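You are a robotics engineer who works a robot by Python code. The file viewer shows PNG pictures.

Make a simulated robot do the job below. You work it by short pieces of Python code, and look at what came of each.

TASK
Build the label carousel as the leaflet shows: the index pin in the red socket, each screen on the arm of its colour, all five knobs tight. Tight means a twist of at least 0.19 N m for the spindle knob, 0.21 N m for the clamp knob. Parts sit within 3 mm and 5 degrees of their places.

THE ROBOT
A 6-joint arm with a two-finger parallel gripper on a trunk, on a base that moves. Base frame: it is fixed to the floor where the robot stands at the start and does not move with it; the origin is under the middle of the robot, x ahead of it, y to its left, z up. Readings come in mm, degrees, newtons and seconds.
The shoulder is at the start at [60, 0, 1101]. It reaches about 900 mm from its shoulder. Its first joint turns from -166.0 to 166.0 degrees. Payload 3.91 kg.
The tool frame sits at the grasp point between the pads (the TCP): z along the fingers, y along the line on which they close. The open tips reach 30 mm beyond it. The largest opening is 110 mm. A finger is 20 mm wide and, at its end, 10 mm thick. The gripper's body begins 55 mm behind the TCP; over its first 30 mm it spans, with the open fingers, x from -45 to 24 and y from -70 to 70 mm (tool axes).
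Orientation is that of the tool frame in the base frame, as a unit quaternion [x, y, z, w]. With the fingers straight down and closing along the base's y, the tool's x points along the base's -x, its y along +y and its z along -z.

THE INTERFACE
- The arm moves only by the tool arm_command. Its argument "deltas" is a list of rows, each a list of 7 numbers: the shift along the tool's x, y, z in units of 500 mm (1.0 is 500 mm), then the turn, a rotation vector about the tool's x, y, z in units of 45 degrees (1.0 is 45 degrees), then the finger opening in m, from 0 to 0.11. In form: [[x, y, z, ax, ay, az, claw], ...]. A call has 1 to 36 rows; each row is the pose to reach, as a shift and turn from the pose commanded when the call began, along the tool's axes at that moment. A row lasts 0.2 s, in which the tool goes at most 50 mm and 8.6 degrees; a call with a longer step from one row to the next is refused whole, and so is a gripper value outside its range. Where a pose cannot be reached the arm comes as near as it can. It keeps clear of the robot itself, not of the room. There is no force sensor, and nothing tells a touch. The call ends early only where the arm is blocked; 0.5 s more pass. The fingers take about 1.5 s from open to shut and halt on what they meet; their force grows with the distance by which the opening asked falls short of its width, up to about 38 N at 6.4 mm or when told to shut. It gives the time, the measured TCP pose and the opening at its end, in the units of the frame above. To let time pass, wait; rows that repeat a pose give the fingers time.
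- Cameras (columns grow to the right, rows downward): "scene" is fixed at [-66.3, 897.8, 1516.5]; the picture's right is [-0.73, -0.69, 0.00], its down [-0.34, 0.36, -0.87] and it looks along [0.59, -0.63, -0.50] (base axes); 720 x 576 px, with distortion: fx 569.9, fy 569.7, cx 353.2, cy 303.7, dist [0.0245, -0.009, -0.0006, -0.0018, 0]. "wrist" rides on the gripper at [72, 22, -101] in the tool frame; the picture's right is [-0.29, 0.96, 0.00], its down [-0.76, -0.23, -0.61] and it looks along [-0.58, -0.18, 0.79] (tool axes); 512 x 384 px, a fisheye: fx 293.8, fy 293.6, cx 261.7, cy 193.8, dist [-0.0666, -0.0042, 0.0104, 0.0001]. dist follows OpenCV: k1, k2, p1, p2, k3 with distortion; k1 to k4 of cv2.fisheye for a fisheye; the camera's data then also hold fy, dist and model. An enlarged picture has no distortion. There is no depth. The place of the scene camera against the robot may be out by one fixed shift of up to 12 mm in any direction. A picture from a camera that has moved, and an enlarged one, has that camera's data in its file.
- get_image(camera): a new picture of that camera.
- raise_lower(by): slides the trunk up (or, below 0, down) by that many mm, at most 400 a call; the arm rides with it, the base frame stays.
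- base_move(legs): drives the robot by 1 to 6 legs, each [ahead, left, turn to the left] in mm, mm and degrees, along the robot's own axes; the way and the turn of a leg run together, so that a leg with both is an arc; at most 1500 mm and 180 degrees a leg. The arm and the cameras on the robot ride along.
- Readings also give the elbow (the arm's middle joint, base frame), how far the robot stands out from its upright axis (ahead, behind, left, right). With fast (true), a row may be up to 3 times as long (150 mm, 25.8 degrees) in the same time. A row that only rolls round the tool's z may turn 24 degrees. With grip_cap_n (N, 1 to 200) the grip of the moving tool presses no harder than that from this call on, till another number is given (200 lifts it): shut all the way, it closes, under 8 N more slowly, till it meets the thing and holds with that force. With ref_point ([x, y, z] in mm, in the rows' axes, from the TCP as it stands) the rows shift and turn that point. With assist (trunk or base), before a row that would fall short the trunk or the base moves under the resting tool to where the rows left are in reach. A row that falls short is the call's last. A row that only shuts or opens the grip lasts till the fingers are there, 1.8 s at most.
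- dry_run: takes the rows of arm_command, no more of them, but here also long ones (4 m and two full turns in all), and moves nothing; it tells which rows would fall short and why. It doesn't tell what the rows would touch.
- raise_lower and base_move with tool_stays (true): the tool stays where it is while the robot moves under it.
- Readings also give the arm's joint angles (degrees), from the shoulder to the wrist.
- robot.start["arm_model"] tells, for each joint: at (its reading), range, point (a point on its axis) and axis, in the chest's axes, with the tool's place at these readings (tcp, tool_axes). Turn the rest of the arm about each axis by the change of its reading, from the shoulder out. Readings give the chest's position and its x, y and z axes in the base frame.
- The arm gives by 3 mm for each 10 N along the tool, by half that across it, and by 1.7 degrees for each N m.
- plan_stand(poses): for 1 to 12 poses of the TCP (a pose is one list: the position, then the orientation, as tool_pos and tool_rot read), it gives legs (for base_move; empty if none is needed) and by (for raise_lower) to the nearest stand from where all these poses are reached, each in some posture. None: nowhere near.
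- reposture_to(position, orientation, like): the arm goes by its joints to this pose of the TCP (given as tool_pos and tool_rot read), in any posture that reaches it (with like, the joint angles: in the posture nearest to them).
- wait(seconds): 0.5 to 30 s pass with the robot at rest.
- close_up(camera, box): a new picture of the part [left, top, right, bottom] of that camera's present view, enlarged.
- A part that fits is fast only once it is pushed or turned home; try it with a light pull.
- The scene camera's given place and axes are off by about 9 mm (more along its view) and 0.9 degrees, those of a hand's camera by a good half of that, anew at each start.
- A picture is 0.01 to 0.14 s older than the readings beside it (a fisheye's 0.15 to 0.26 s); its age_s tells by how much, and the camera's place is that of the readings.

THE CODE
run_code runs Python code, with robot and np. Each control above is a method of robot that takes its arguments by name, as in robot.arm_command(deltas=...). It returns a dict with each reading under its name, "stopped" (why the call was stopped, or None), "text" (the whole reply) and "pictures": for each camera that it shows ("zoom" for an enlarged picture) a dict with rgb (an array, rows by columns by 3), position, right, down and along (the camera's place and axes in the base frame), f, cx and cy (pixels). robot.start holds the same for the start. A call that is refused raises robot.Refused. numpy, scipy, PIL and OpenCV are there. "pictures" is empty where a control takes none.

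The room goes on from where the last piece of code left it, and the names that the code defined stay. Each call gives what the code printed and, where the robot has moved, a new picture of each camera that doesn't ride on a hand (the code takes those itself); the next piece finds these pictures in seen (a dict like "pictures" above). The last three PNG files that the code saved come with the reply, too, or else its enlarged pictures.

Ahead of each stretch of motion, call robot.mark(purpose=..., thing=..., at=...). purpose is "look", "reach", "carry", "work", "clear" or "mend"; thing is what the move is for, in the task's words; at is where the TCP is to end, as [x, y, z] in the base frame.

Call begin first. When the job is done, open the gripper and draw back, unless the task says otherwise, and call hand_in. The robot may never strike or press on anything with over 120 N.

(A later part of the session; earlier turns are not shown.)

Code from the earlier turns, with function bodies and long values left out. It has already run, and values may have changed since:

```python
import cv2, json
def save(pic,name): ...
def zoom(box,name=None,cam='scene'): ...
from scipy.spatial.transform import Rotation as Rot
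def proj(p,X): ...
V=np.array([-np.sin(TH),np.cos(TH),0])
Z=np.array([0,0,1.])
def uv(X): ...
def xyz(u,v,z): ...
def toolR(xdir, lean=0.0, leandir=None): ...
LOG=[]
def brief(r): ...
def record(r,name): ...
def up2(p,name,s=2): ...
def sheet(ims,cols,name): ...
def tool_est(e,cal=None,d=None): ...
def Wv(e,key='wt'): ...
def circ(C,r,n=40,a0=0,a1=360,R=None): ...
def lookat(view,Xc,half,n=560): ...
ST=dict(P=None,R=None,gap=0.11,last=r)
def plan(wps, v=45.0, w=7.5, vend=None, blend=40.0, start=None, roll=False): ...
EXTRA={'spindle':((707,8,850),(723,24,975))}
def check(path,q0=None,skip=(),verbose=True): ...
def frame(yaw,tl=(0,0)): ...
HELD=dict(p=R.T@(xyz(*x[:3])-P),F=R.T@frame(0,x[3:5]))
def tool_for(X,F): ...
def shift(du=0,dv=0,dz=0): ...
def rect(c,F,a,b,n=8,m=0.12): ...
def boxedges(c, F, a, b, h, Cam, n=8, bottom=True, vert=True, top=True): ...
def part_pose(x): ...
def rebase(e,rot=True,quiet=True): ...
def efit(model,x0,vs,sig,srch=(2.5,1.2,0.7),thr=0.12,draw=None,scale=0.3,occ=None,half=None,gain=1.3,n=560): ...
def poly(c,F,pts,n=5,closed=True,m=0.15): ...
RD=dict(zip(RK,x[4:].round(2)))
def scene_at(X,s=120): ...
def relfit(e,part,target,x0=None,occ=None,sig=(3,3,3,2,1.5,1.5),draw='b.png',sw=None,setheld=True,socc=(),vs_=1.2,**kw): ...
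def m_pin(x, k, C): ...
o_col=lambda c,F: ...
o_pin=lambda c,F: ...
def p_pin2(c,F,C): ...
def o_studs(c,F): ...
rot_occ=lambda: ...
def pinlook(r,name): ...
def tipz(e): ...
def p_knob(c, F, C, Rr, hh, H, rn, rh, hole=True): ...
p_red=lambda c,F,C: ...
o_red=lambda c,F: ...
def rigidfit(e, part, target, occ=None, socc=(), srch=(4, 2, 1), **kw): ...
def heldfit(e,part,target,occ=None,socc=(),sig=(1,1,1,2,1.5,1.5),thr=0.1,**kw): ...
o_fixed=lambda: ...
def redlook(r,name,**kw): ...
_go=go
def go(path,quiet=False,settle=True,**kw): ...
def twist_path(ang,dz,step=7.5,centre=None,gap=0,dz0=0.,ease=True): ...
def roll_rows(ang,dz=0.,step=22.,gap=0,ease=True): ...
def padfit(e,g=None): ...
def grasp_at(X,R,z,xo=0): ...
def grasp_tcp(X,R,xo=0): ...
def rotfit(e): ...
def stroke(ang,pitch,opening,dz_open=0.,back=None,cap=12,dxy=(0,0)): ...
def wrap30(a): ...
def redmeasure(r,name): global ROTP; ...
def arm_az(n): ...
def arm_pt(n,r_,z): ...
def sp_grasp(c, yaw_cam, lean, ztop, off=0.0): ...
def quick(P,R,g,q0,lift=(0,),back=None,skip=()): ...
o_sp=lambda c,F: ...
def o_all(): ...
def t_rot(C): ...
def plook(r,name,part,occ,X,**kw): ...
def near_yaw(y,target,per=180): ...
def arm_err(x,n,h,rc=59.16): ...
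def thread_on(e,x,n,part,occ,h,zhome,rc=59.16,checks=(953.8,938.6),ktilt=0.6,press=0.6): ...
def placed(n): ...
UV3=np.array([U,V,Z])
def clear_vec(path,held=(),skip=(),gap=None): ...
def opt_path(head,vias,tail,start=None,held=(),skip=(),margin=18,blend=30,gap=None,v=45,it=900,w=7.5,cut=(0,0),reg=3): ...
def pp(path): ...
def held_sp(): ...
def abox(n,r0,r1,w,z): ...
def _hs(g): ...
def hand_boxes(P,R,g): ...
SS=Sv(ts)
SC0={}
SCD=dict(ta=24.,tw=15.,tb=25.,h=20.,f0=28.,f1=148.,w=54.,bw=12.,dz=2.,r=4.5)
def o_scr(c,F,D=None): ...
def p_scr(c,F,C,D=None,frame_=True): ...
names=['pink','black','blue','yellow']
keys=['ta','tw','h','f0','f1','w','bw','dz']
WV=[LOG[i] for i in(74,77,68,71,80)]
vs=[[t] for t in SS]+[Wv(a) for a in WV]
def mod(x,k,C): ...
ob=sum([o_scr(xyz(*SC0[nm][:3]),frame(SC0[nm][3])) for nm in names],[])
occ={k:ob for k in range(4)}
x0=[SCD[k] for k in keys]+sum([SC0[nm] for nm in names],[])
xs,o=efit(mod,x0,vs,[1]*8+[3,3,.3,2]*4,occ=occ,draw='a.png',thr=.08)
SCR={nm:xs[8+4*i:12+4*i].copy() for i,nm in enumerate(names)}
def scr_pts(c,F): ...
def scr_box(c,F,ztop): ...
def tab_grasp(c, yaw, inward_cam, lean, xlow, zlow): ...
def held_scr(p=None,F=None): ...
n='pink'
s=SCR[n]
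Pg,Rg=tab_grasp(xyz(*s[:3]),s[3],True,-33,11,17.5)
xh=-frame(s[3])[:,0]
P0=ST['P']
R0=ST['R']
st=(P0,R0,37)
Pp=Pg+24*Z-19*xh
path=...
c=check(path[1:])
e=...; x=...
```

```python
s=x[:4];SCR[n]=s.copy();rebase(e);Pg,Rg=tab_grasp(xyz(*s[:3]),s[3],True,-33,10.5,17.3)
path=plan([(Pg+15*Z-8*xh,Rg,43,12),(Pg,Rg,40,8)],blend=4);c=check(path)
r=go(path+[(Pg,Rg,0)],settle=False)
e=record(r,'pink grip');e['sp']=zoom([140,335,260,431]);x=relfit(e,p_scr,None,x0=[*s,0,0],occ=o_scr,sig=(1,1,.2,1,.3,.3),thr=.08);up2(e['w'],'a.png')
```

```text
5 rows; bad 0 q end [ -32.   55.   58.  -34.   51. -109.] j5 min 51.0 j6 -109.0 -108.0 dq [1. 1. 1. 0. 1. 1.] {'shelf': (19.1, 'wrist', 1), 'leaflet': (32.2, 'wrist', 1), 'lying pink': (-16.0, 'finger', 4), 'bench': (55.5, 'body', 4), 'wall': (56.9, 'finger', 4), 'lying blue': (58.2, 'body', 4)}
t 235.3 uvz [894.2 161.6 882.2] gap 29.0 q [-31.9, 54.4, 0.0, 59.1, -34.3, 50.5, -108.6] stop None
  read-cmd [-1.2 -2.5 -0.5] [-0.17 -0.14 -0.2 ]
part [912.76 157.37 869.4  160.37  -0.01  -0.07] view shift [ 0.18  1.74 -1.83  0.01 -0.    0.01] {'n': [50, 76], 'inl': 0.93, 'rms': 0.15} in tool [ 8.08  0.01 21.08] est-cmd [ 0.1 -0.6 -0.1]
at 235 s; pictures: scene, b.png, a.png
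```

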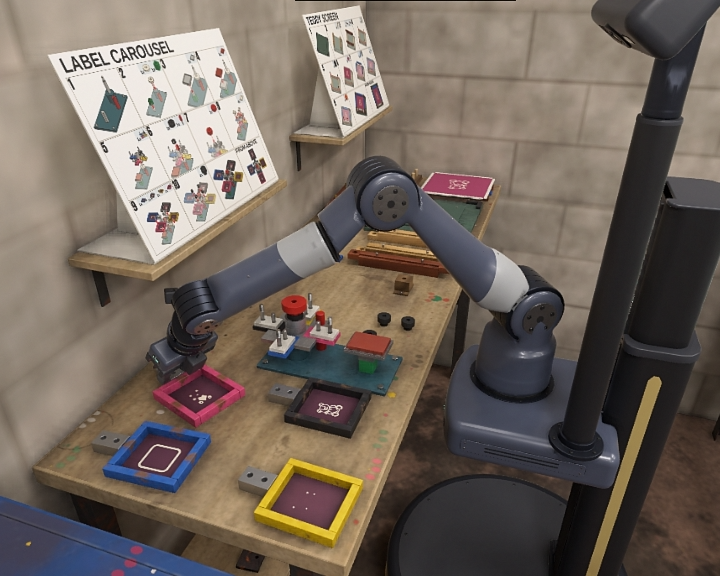

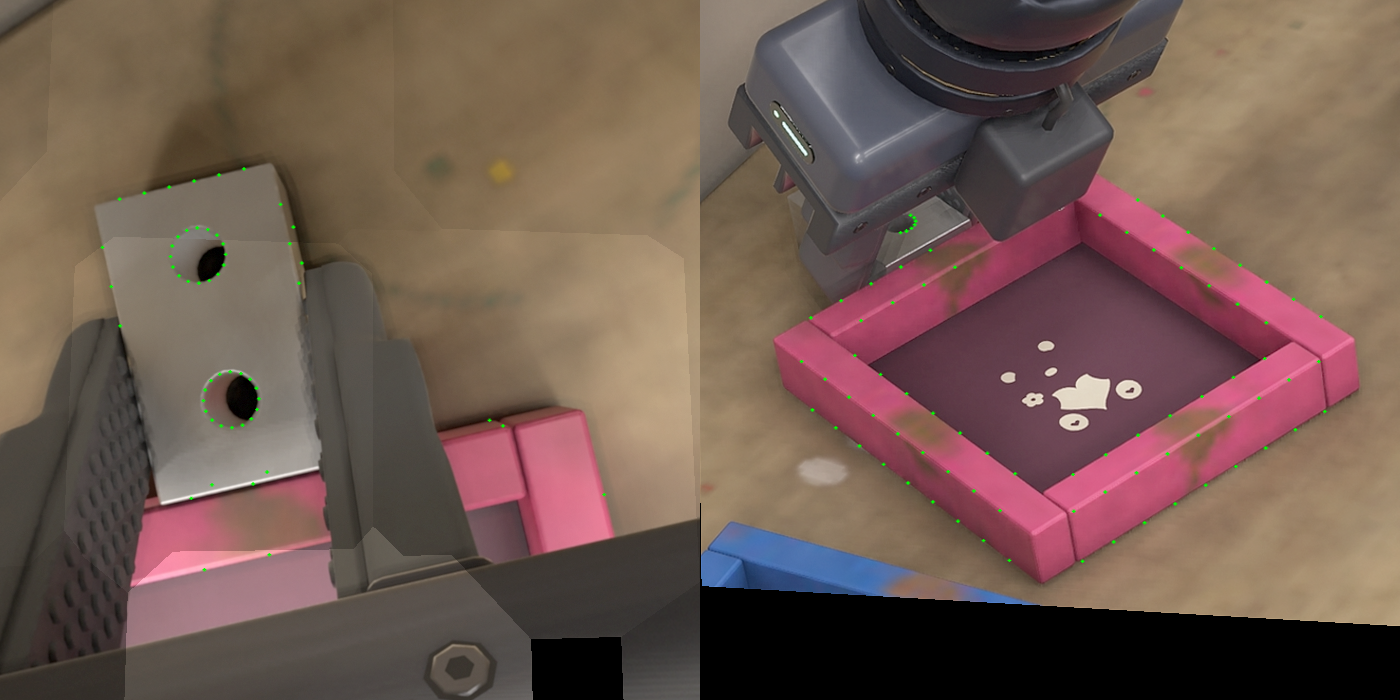

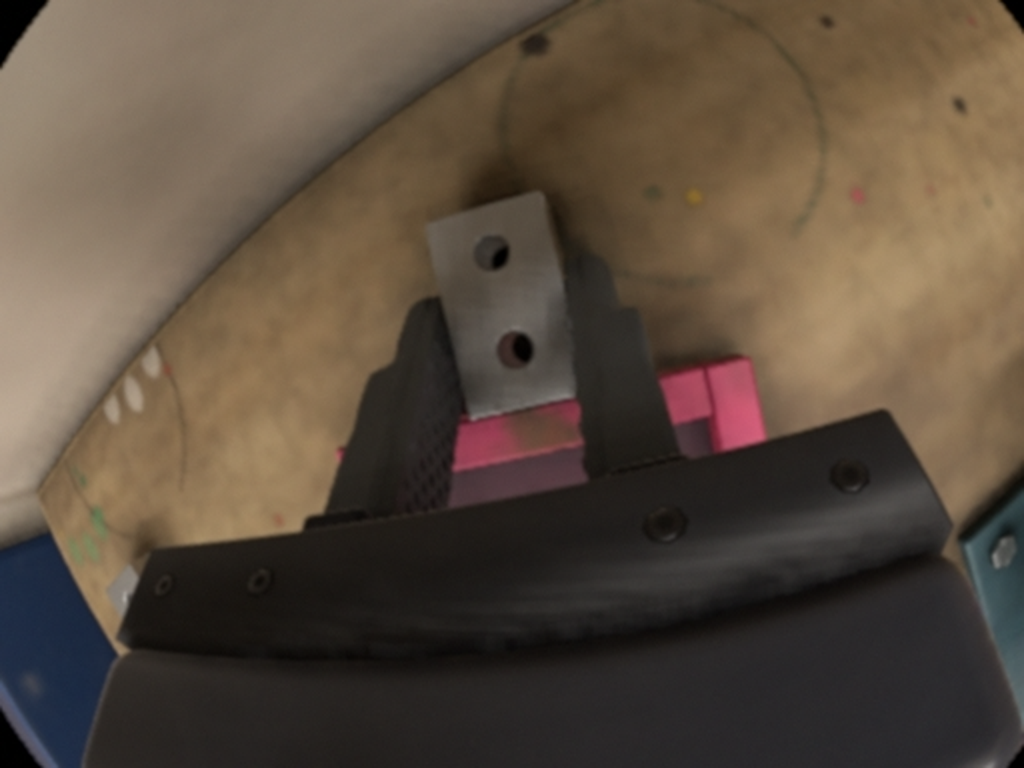

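```python
rebase(e);EXTRA.pop('lying pink');P0=ST['P']
Ph,Rh=tool_for(arm_pt(n,59.16,957.6+20+5.5),frame(arm_az(n)));print(uv(Ph),arm_az(n))
P1=P0+26*Z-20*xh
path=opt_path([],[(790,185,945,345,-33,-1),(660,150,1010,355,-33,-1)],[(Ph+8*Z,Rh,None,35),(Ph,Rh,None,8)],held=held_scr(),cut=(0,3),it=500,margin=17,start=(P1,ST['R'],0))
c=check(path);pp(path);d,ks=clear_vec(path,held_scr());print({k:round(float(v)) for k,v in zip(ks,d.min(0)) if v<40})
p1=plan([(P0+10*Z-3*xh,None,None,8),(P1,None,None,16)],blend=6);c1=check(p1)
robot.mark(purpose='carry',thing='pink screen',at=(Ph-40*Z).tolist())
r=go(p1);e=record(r,'pink lifted');e['sp']=zoom([140,325,270,429]);H0=dict(HELD)
x=relfit(e,p_scr,None,occ=o_scr,sig=(2,2,2,1,2,2),thr=.08,srch=(5,2.5,1.2,.7));print(np.degrees(Rot.from_matrix(H0['F'].T@HELD['F']).as_rotvec()).round(2))
```

```text
[639.1  15.7 996.4] 179.96983197009996
vias [[778.0, 178.0, 944.0, 346.0, -33.0], [635.0, 129.0, 999.0, 355.0, -32.0]] cost 416 3s
12 rows; bad 0 q end [ -29.   -0.  117.  -27.   38. -131.] j5 min 38.0 j6 -132.0 -105.0 dq [6. 7. 7. 3. 3. 9.] {'shelf': (17.7, 'cam', 1), 'leaflet': (31.2, 'cam', 1), 'stud blue': (33.4, 'finger', 5), 'armV': (39.2, 'finger', 4), 'sp blue': (36.4, 'finger', 4), 'in blue': (57.5, 'finger', 5), 'knob': (29.5, 'finger', 11), 'stud pink': (15.8, 'finger', 11), 'sq': (53.8, 'finger', 11), 'armU': (51.2, 'finger', 11), 'in pink': (31.9, 'finger', 11), 'sp pink': (43.9, 'finger', 11), 'pin': (35.0, 'finger', 11)}
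864 171 913 x341 | 828 173 926 x343 | 788 175 940 x345 | 749 168 955 x347 | 711 155 969 x350 | 673 142 984 x352 | 642 125 996 x355 | 636 95 1000 x356 | 637 62 1002 x358 | 638 29 1003 x359 | 639 15 1000 x359 | 639 15 996 x359
{'shelf': 18, 'leaflet': 31, 'knob': 10, 'pin': 28, 'stud blue': 23, 'stud pink': 5, 'armV': 19, 'sp blue': 18, 'in pink': 20, 'sp pink': 39, 'lying black': 23, 'lying blue': 21}
5 rows; bad 0 q end [ -33.   51.   61.  -34.   53. -108.] j5 min 50.0 j6 -109.0 -108.0 dq [1. 1. 1. 0. 1. 0.] {'shelf': (19.0, 'wrist', 2), 'leaflet': (31.9, 'wrist', 2), 'wall': (59.1, 'finger', 0), 'lying blue': (59.8, 'body', 0), 'bench': (57.3, 'body', 0)}
t 236.9 uvz [875.8 169.  910.7] gap 29.0 q [-33.5, 50.7, 0.0, 60.9, -33.8, 53.2, -108.6] stop None
  read-cmd [-0.9 -1.2  2.1] [-0.48  0.24  0.01]
part [893.79 164.08 896.48 160.28  -0.32   0.23] view shift [ 1.69  1.84 -1.24  0.01 -0.01  0.03] {'n': [50, 65], 'inl': 0.86, 'rms': 0.16} in tool [ 8.06 -0.07 21.02] est-cmd [-0.   0.   1.1]
[ 0.1  -0.01 -0.1 ]
at 237 s; pictures: scene, b.png
```

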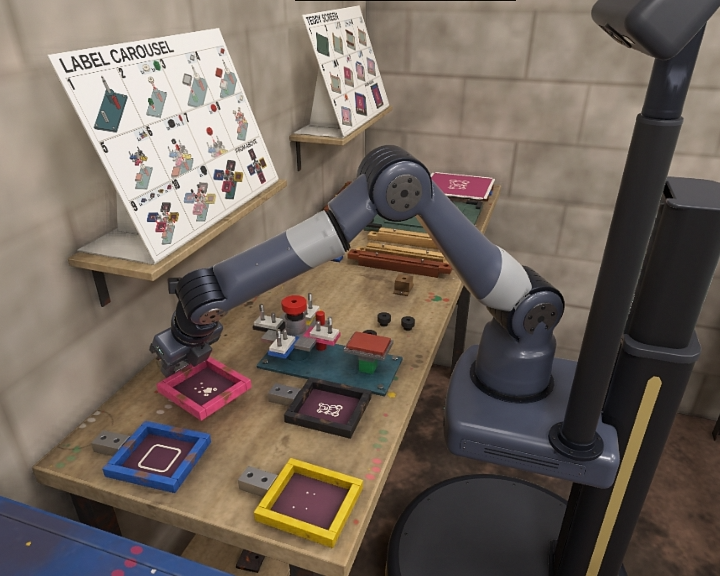

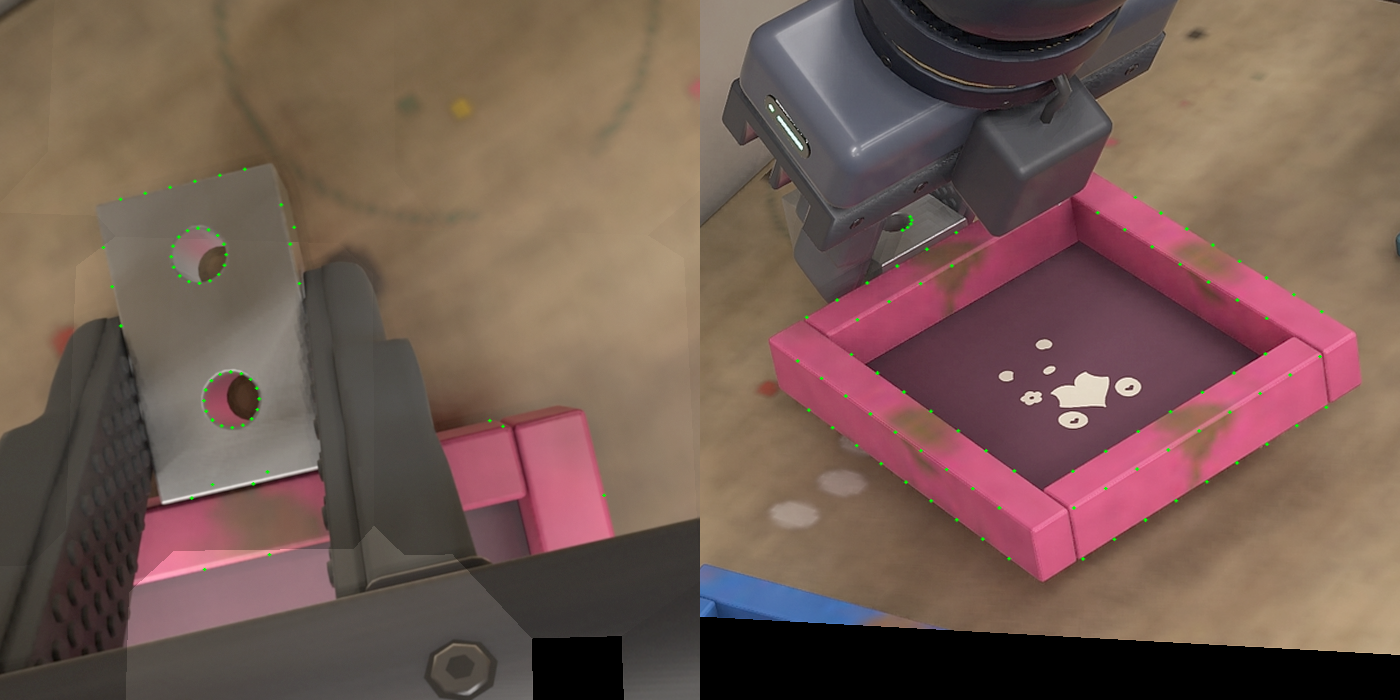

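```python
def plook(r,name,part,occ,X,**kw):
    e=record(r,name)
    if part is p_scr:
        P,R=tool_est(e);X=P+R@(HELD['p']+HELD['F']@[55,0,-10]);e['sp']=scene_at(X,124)
    else: e['sp']=scene_at(X)
    x=heldfit(e,part,t_rot,occ=occ,socc=o_all(),**kw);return e,x
ST['P']=ST['P'].copy()
r=go(path);e,x=plook(r,'pink over arm',p_scr,o_scr,None);arm_err(x,n,20);up2(e['w'],'a.png')
```

```text
t 240.4 uvz [638.6  15.9 999. ] gap 29.0 q [-29.2, -0.6, 0.0, 116.5, -26.2, 38.1, -132.4] stop None
  read-cmd [-0.5  0.3  2.6] [0.03 0.25 0.09]
rigid [ 656.     15.87  985.94 -179.94    0.2     0.32] [-0.74  0.4  -0.25 -0.02  0.02  0.09] {'n': [111, 84], 'inl': 0.77, 'rms': 0.14}
part [ 656.     15.83  985.97 -179.95    0.21    0.3 ] view shift [ 0.04 -0.06 -0.04 -0.01  0.01  0.03] {'n': [160, 85], 'inl': 0.8, 'rms': 0.14} in tool [ 8.06 -0.07 20.94] est-cmd [-1.2  0.   2.9]
   pink: radial 1.49 side -0.30 yaw 0.08 tilt [0.21 0.3 ] bottom z 965.97
at 240 s; pictures: scene, b.png, a.png
```

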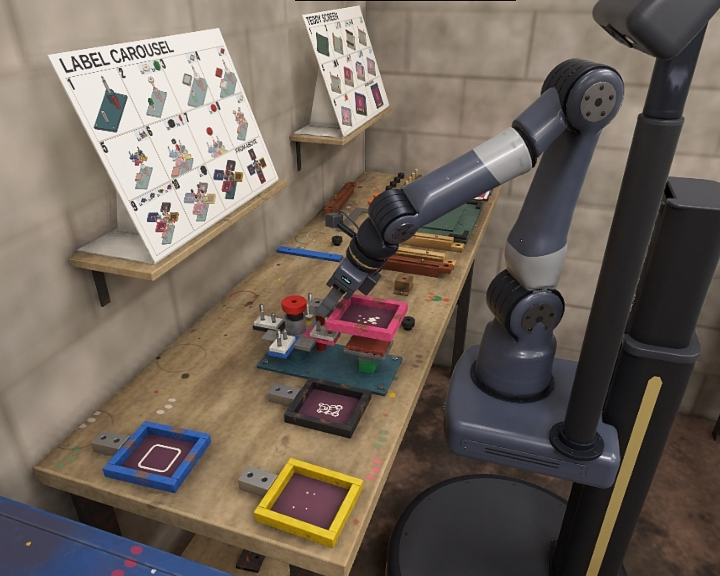

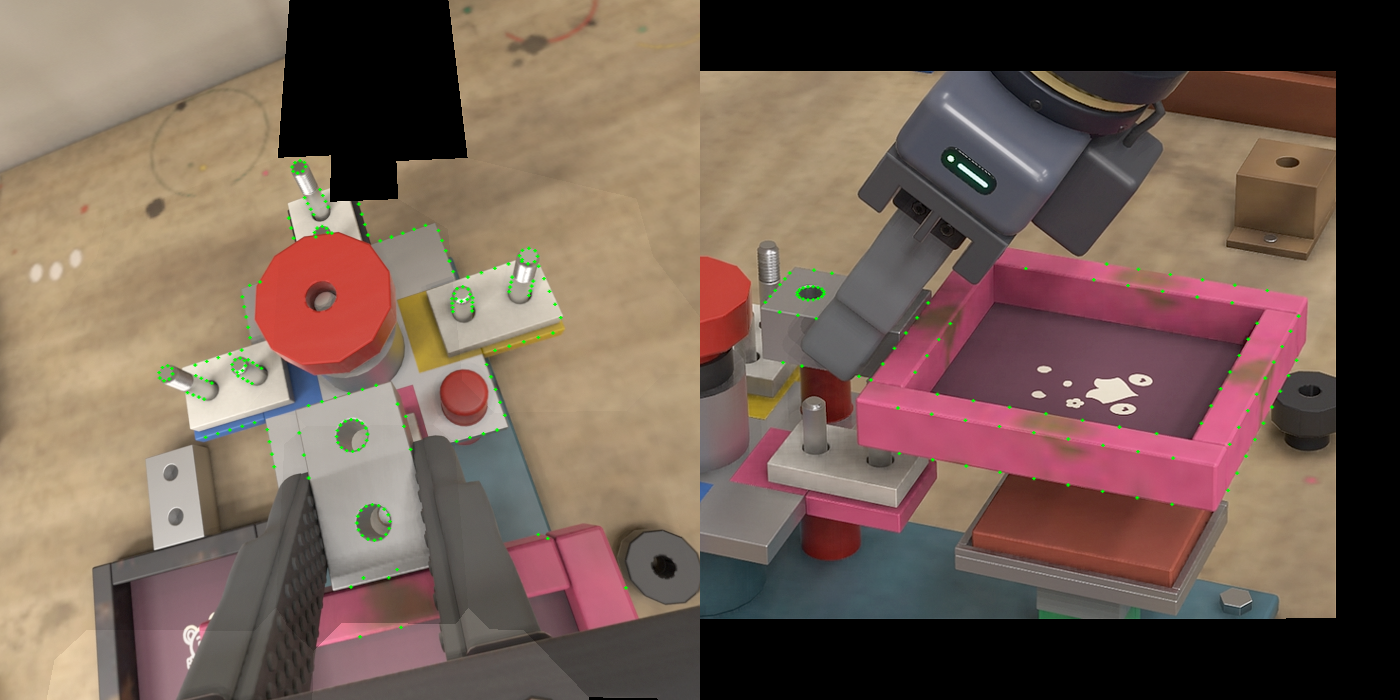

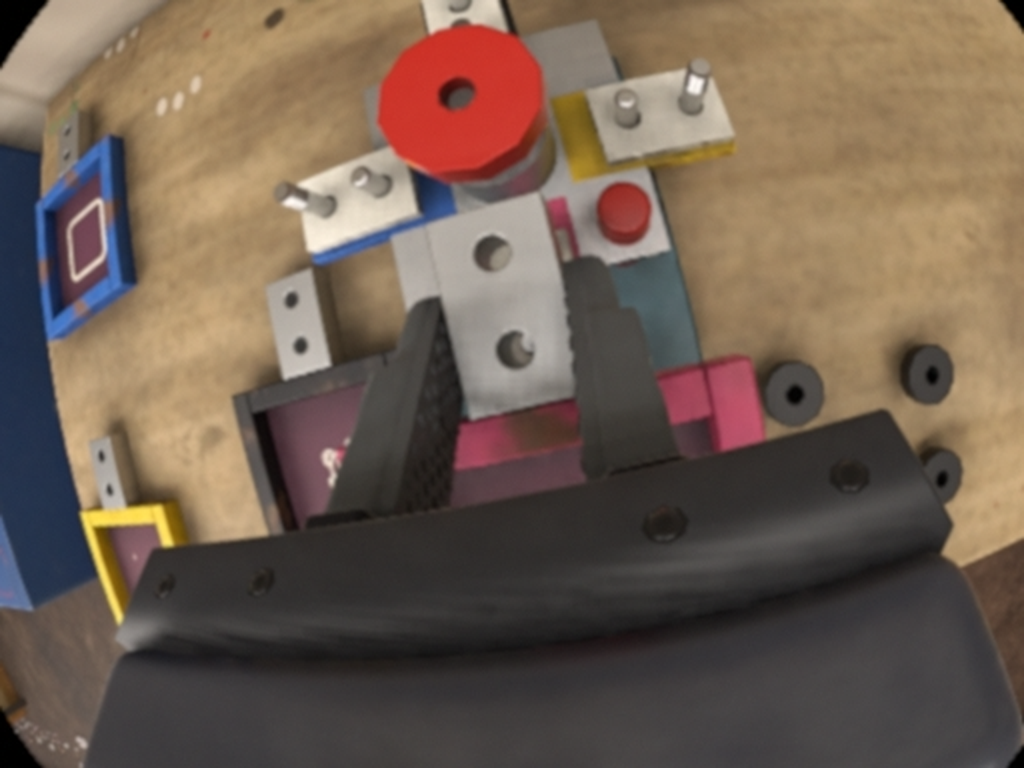

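```python
e,x,ok=thread_on(e,x,n,p_scr,o_scr,20,923.3,ktilt=0.9);print(ok);brief(ST['last'])
```

```text
rigid [658.35  15.27 976.19 179.98  -0.08  -0.14] [-0.96  0.51 -1.4   0.1   0.1   0.01] {'n': [85, 58], 'inl': 0.67, 'rms': 0.21}
part [658.29  15.11 976.23 180.2   -0.11  -0.25] view shift [ 0.22 -0.   -0.22  0.04  0.06 -0.04] {'n': [132, 90], 'inl': 0.76, 'rms': 0.17} in tool [ 7.98  0.08 20.56] est-cmd [ 1.1 -0.3  2.1]
   pink: radial -0.99 side 0.53 yaw 0.23 tilt [-0.11 -0.25] bottom z 956.23
did not follow
False
t 242.1 uvz [638.5  15.1 990.1] gap 29.0 q [-29.3, 0.6, 0.0, 117.4, -28.5, 36.1, -130.1] stop None
at 242 s; pictures: scene, b.png
```

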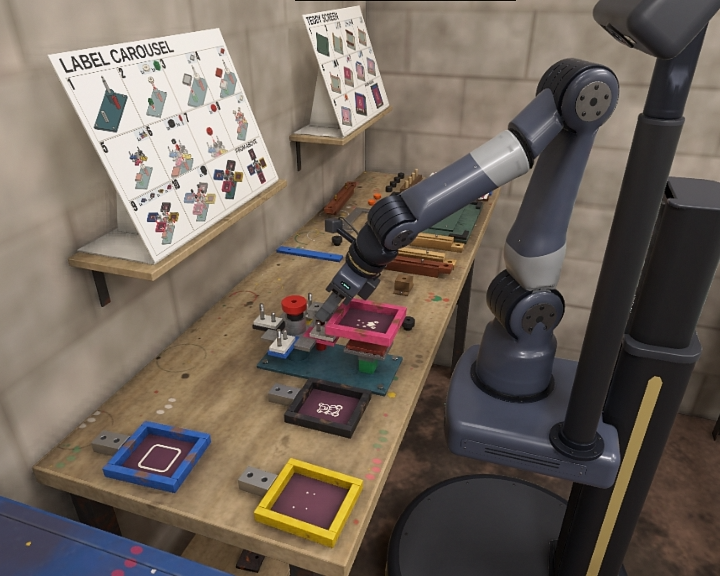

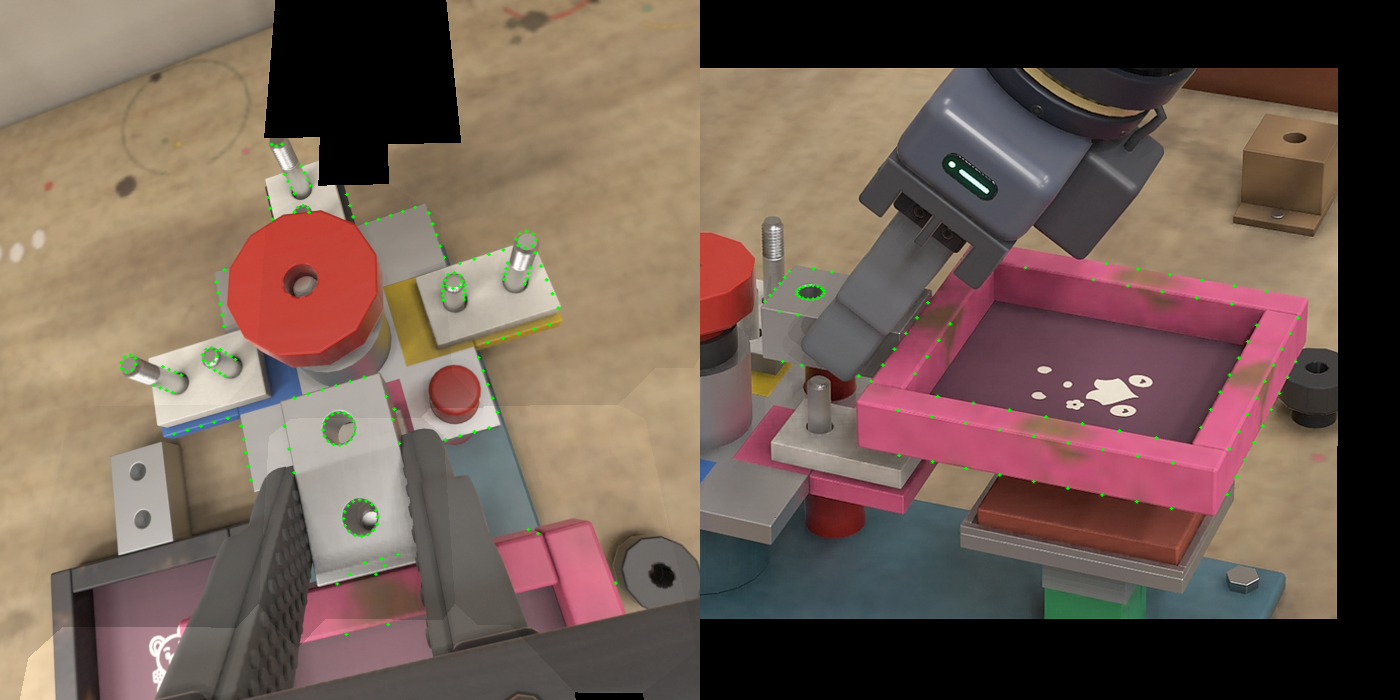

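```python
dr,ds,zb=arm_err(x,n,20);corr=-(frame(arm_az(n))@[dr,ds,0])
r=go(plan([(ST['P']+corr+1.0*Z,None,None,2),(ST['P']+corr-3*Z,None,None,3)],blend=.5));e,x=plook(r,'pink on',p_scr,o_scr,None,sig=(.5,.5,.7,1,1,1));dr,ds,zb=arm_err(x,n,20)
```

```text
pink: radial -0.99 side 0.53 yaw 0.23 tilt [-0.11 -0.25] bottom z 956.23
t 243.4 uvz [638.2  15.4 989.6] gap 29.0 q [-29.5, 0.5, 0.0, 117.8, -29.1, 35.6, -129.3] stop None
  read-cmd [-0.  -0.6  5.6] [ 0.02 -0.68 -0.09]
rigid [ 658.01   15.48  975.89 -179.75   -0.04   -0.64] [ 1.13  1.05 -1.23  0.07  0.06  0.06] {'n': [80, 76], 'inl': 0.71, 'rms': 0.17}
part [ 658.     15.38  975.91 -179.84   -0.01   -0.59] view shift [-0.   -0.1  -0.07 -0.    0.04  0.05] {'n': [130, 90], 'inl': 0.75, 'rms': 0.17} in tool [ 8.04  0.1  20.48] est-cmd [ 1.8 -0.6  4.6]
   pink: radial -0.83 side 0.23 yaw 0.19 tilt [-0.01 -0.59] bottom z 955.91
at 243 s; pictures: scene, b.png
```

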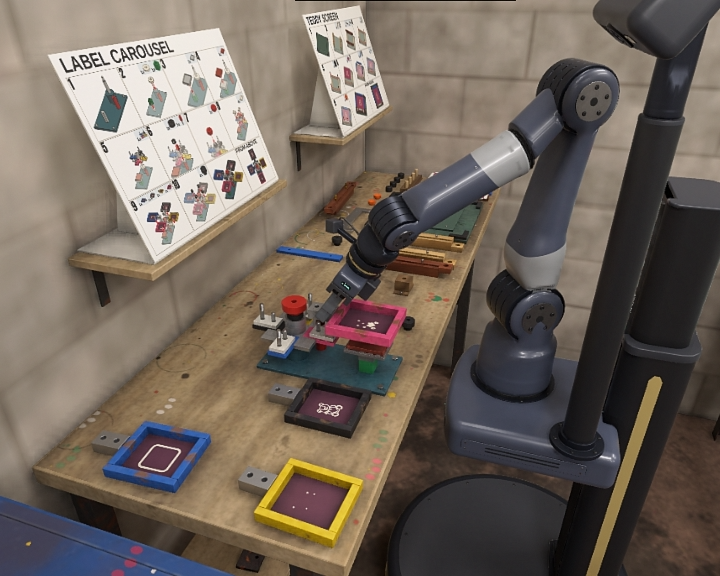

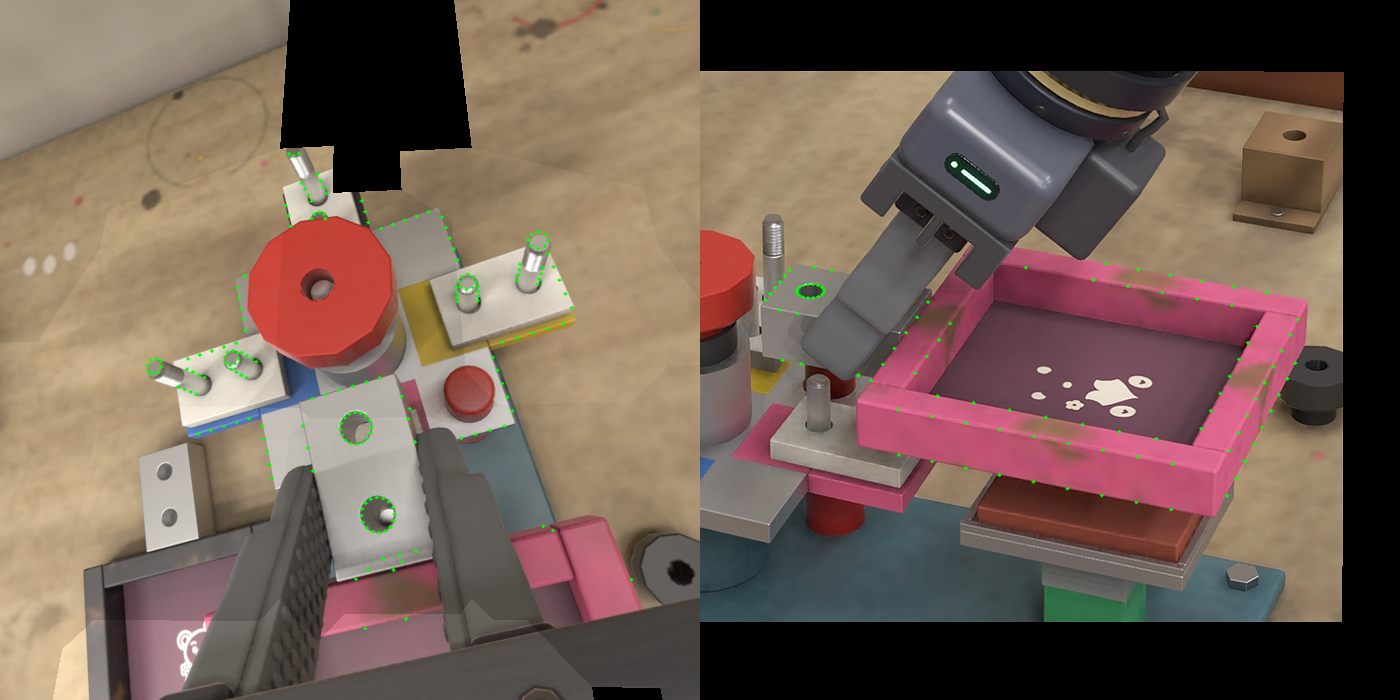

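```python
def holeview(e,x,n,name='a.png',h=20):
    c,F=part_pose(x);ims=[]
    for r_,zt,sx in((71.16,957.6,12),(47.15,942.6,-12)):
        for raw in(1,0):
            p=lookat(Wv(e),c+F[:,0]*sx*np.sign(F[:,0]@frame(arm_az(n))[:,0]),9,450);im=(255*(p['rgb']/255.)**(1/1.2)).astype(np.uint8)
            if not raw:
                cc=c+F[:,0]*sx*np.sign(F[:,0]@frame(arm_az(n))[:,0])
                for cs,col in((circ(cc,4.5,40,R=F),(0,255,0)),(circ(cc-h*F[:,2],4.5,40,R=F),(255,255,0)),(circ(arm_pt(n,r_,zt),RD['rt'],30),(255,0,0))):
                    for q in proj(p,cs[0]): cv2.circle(im,(int(q[0]*16),int(q[1]*16)),22,col,-1,cv2.LINE_AA,4)
            ims.append(im)
    sheet(ims,2,name)
holeview(e,x,n);print(RD)
```

```text
{'hub': np.float64(20.08), 'hole': np.float64(8.24), 'hh': np.float64(30.47), 'arm': np.float64(85.18), 'aw': np.float64(18.04), 'sq': np.float64(50.09), 'ri': np.float64(47.15), 'ro': np.float64(71.16), 'hi': np.float64(27.33), 'ho': np.float64(42.29), 'rt': np.float64(3.0), 'ring': np.float64(36.31), 'rr': np.float64(9.31), 'rs': np.float64(3.96)}
at 243 s; pictures: a.png
```

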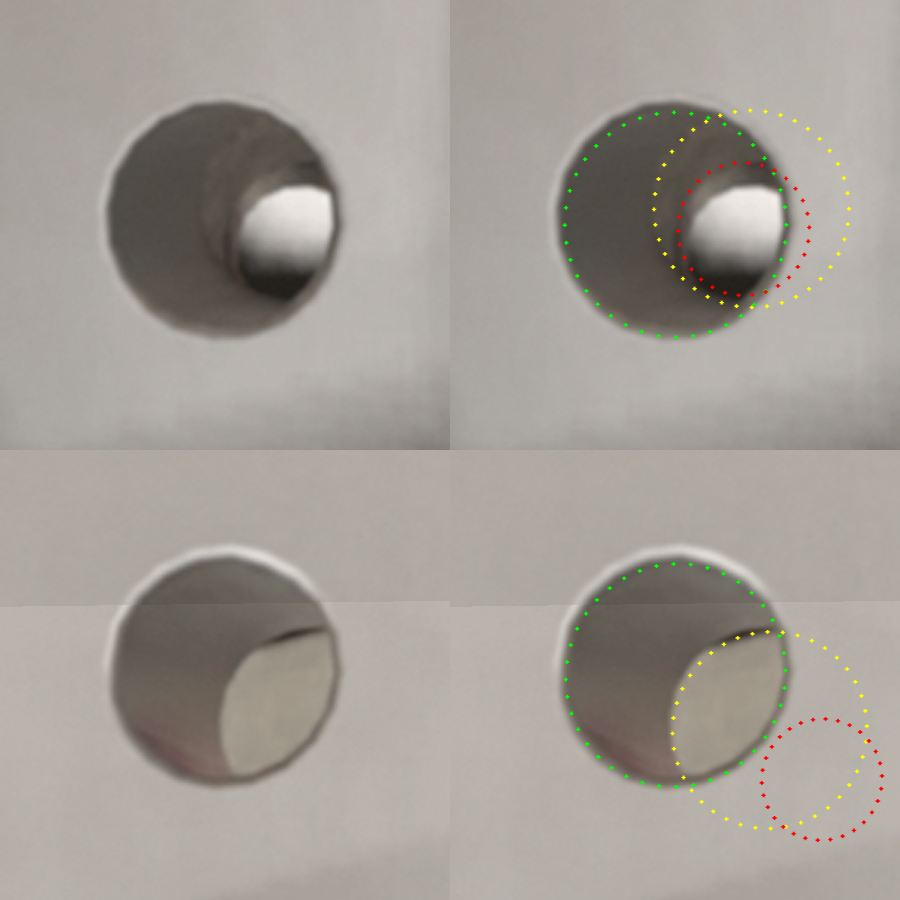

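```python
robot.mark(purpose='mend',thing='pink screen',at=(ST['P']-27*Z).tolist())
r=go(plan([(shift(-0.3,0.2,5.6),None,None,3)],blend=.5));e,x=plook(r,'pink on',p_scr,o_scr,None,sig=(.5,.5,.7,1,1,1));dr,ds,zb=arm_err(x,n,20);holeview(e,x,n)
```

```text
t 244.7 uvz [638.2  15.6 990.3] gap 29.0 q [-29.5, 0.4, 0.0, 117.5, -28.6, 36.3, -129.8] stop None
  read-cmd [ 0.2 -0.7  0.7] [-0.22 -0.25 -0.01]
rigid [ 658.     15.62  976.18 -179.85   -0.22   -0.32] [ 1.29  0.48 -2.3   0.01  0.1   0.01] {'n': [89, 53], 'inl': 0.71, 'rms': 0.18}
part [ 657.9    15.54  976.29 -179.85   -0.23   -0.31] view shift [-0.07 -0.13  0.08  0.01  0.04  0.05] {'n': [134, 93], 'inl': 0.78, 'rms': 0.17} in tool [ 8.05  0.07 20.43] est-cmd [ 2.  -0.6 -0.6]
   pink: radial -0.63 side 0.14 yaw 0.18 tilt [-0.23 -0.31] bottom z 956.29
at 245 s; pictures: scene, b.png, a.png
```

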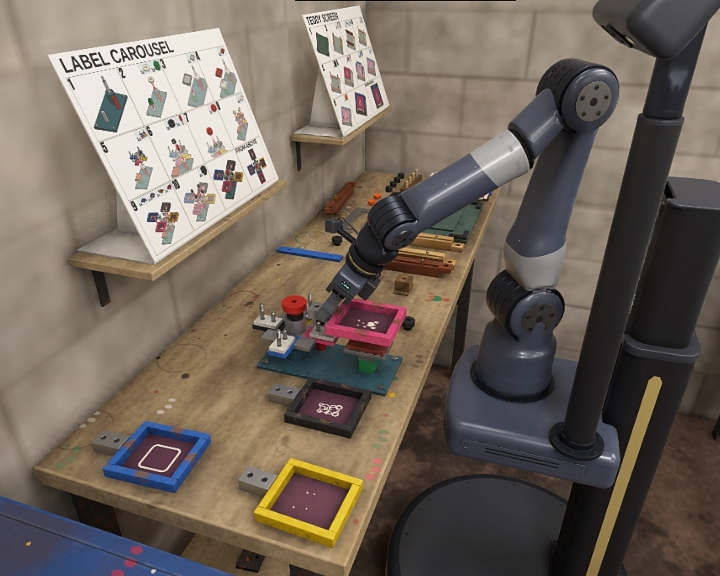

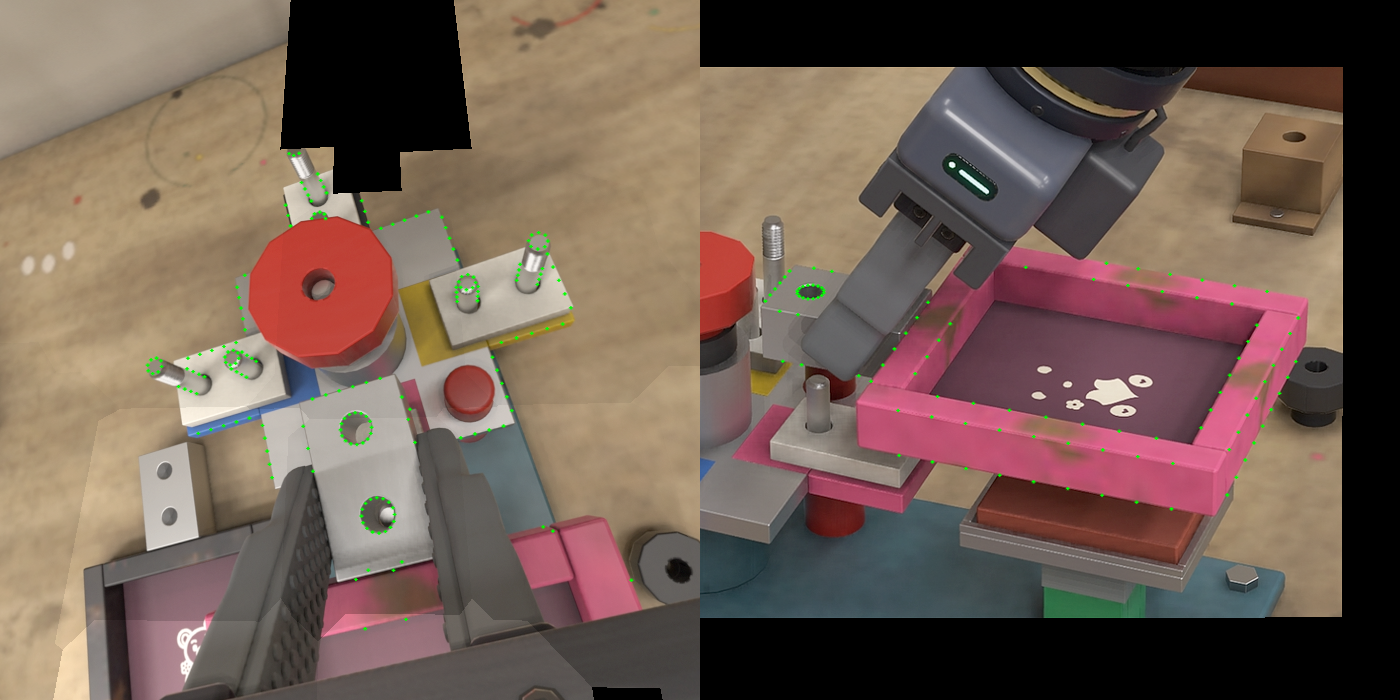

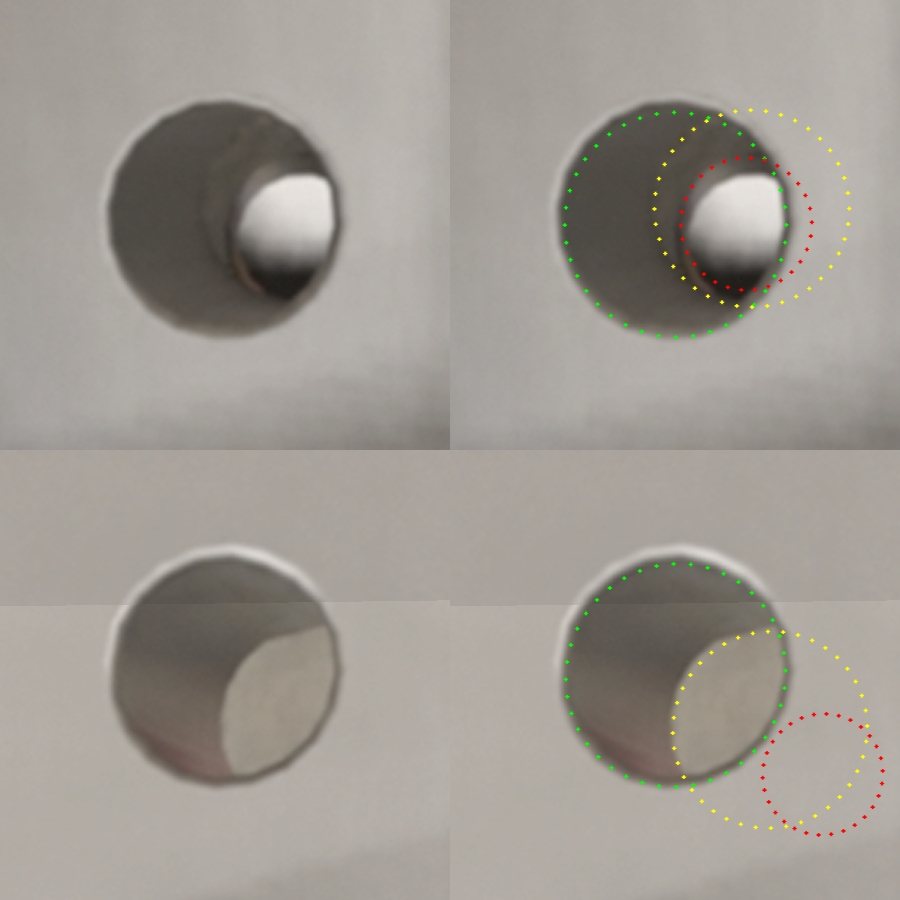

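```python
r=go(plan([(shift(-1.4,0.4,0.4),None,None,3)],blend=.5));e,x=plook(r,'pink on',p_scr,o_scr,None,sig=(.5,.5,.7,1,1,1));dr,ds,zb=arm_err(x,n,20);holeview(e,x,n)
```

```text
t 245.6 uvz [637.8  15.  988. ] gap 29.0 q [-29.7, 0.4, 0.0, 117.6, -28.7, 36.4, -129.6] stop None
  read-cmd [ 1.3 -1.7 -2. ] [-0.29 -0.27 -0.15]
rigid [ 656.55   15.56  975.64 -179.96   -0.38   -0.12] [ 0.74  0.96 -0.6  -0.04  0.11  0.11] {'n': [100, 93], 'inl': 0.83, 'rms': 0.16}
part [ 656.57   15.57  975.56 -179.93   -0.3    -0.03] view shift [-0.12 -0.07  0.14  0.02 -0.03  0.03] {'n': [162, 91], 'inl': 0.91, 'rms': 0.17} in tool [ 8.04 -0.   20.69] est-cmd [ 2.  -1.  -1.4]
   pink: radial 0.80 side 0.14 yaw 0.10 tilt [-0.3  -0.03] bottom z 955.56
at 246 s; pictures: scene, b.png, a.png
```

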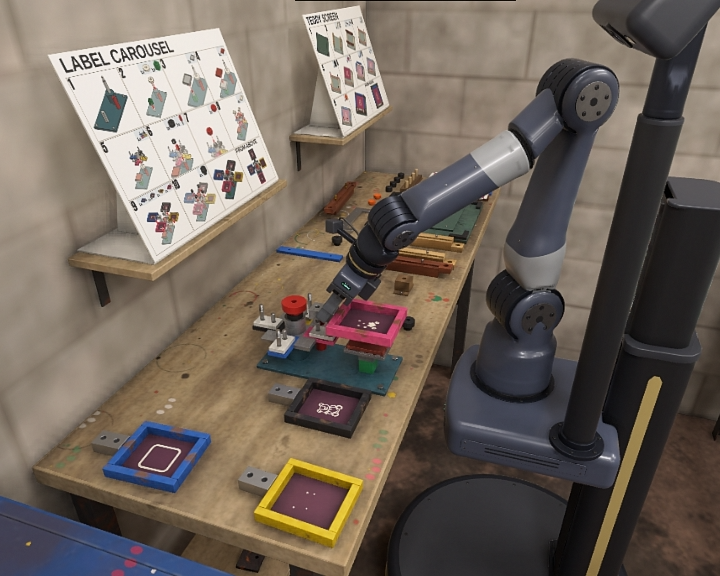

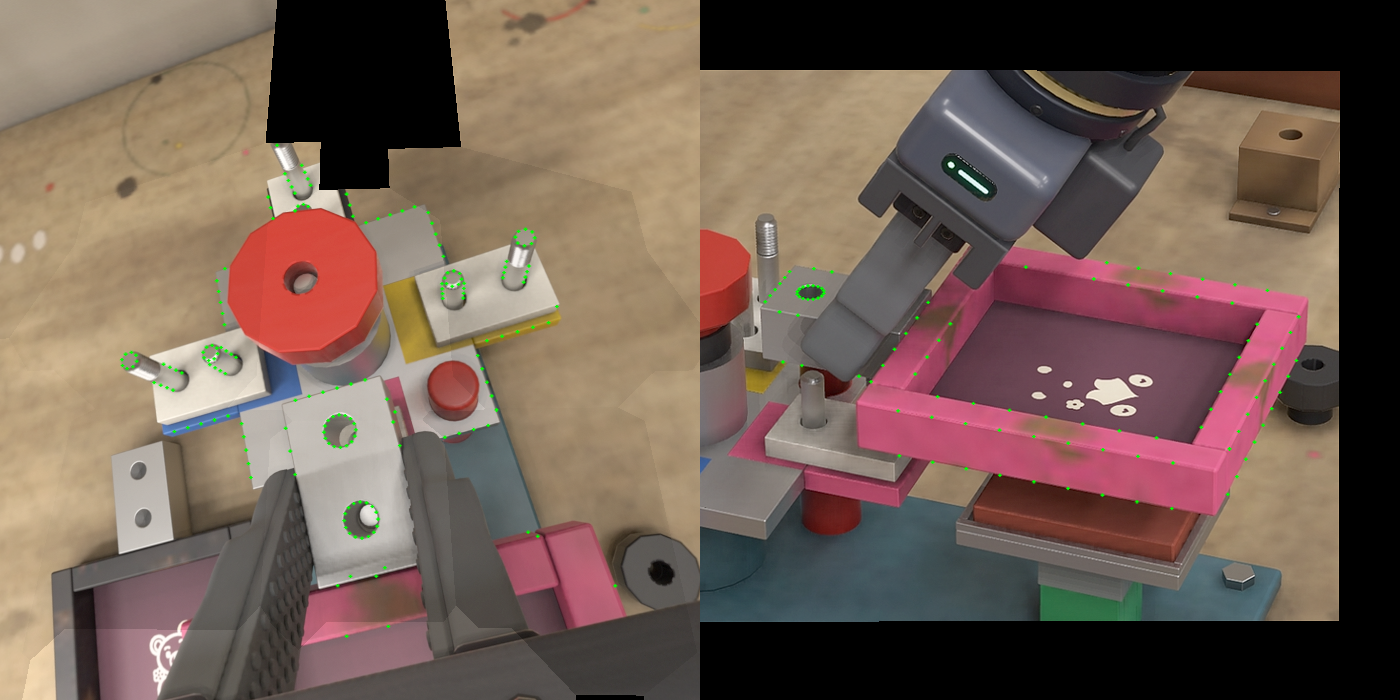

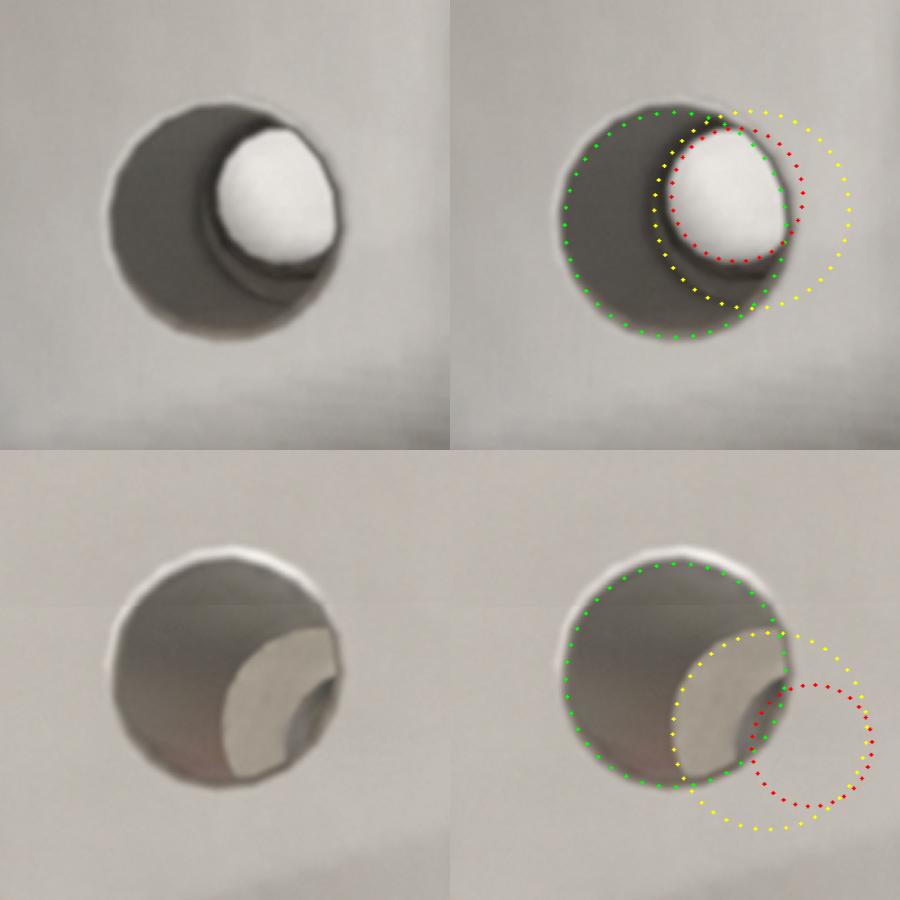

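```python
robot.mark(purpose='carry',thing='pink screen',at=(ST['P']-32*Z).tolist())
corr=-0.5*(frame(arm_az(n))@[dr,ds,0]);zt=946
r=go(plan([(ST['P']+corr+(zt-zb)*Z,None,None,3.5)],blend=2));e,x=plook(r,'pink on',p_scr,o_scr,None,sig=(.5,.5,.7,1,1,1));dr,ds,zb=arm_err(x,n,20);holeview(e,x,n)
if zb<zt+1.5:
    corr=-0.5*(frame(arm_az(n))@[dr,ds,0]);zt=938.6
    r=go(plan([(ST['P']+corr+(zt-zb)*Z,None,None,3.5)],blend=2));e,x=plook(r,'pink on',p_scr,o_scr,None,sig=(.5,.5,.7,1,1,1));dr,ds,zb=arm_err(x,n,20);holeview(e,x,n)
```

```text
t 247.1 uvz [637.   16.5 979.8] gap 29.0 q [-29.6, 1.4, 0.0, 118.7, -30.1, 34.5, -128.0] stop None
  read-cmd [ 0.  -0.2 -0.6] [-0.22 -0.25 -0.01]
rigid [ 656.44   15.22  965.95 -179.94   -0.22   -0.14] [-0.22  1.53 -0.83  0.02 -0.01  0.01] {'n': [106, 92], 'inl': 0.83, 'rms': 0.16}
part [ 656.38   15.28  965.95 -179.92   -0.25   -0.07] view shift [-0.01 -0.    0.    0.03 -0.04 -0.  ] {'n': [155, 90], 'inl': 0.89, 'rms': 0.16} in tool [ 7.98 -0.06 20.68] est-cmd [ 1.4 -1.5 -1.5]
   pink: radial 0.98 side 0.41 yaw 0.11 tilt [-0.25 -0.07] bottom z 945.95
t 248.4 uvz [638.2  14.  971. ] gap 29.0 q [-29.6, 2.4, 0.0, 119.3, -31.2, 33.2, -126.5] stop None
  read-cmd [ 0.8 -2.9 -2.1] [-0.35 -0.16 -0.04]
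rigid [656.72  15.91 958.69 179.8   -0.34   0.06] [ 0.88  2.66 -0.48  0.09  0.09 -0.09] {'n': [107, 84], 'inl': 0.85, 'rms': 0.18}
part [656.77  15.88 958.66 180.09  -0.27  -0.02] view shift [ 0.08  0.14 -0.28  0.04 -0.04 -0.08] {'n': [155, 93], 'inl': 0.88, 'rms': 0.16} in tool [ 8.07  0.09 20.47] est-cmd [ 1.4 -0.8 -1.7]
   pink: radial 0.61 side -0.19 yaw 0.12 tilt [-0.27 -0.02] bottom z 938.66
at 248 s; pictures: scene, b.png, a.png
```

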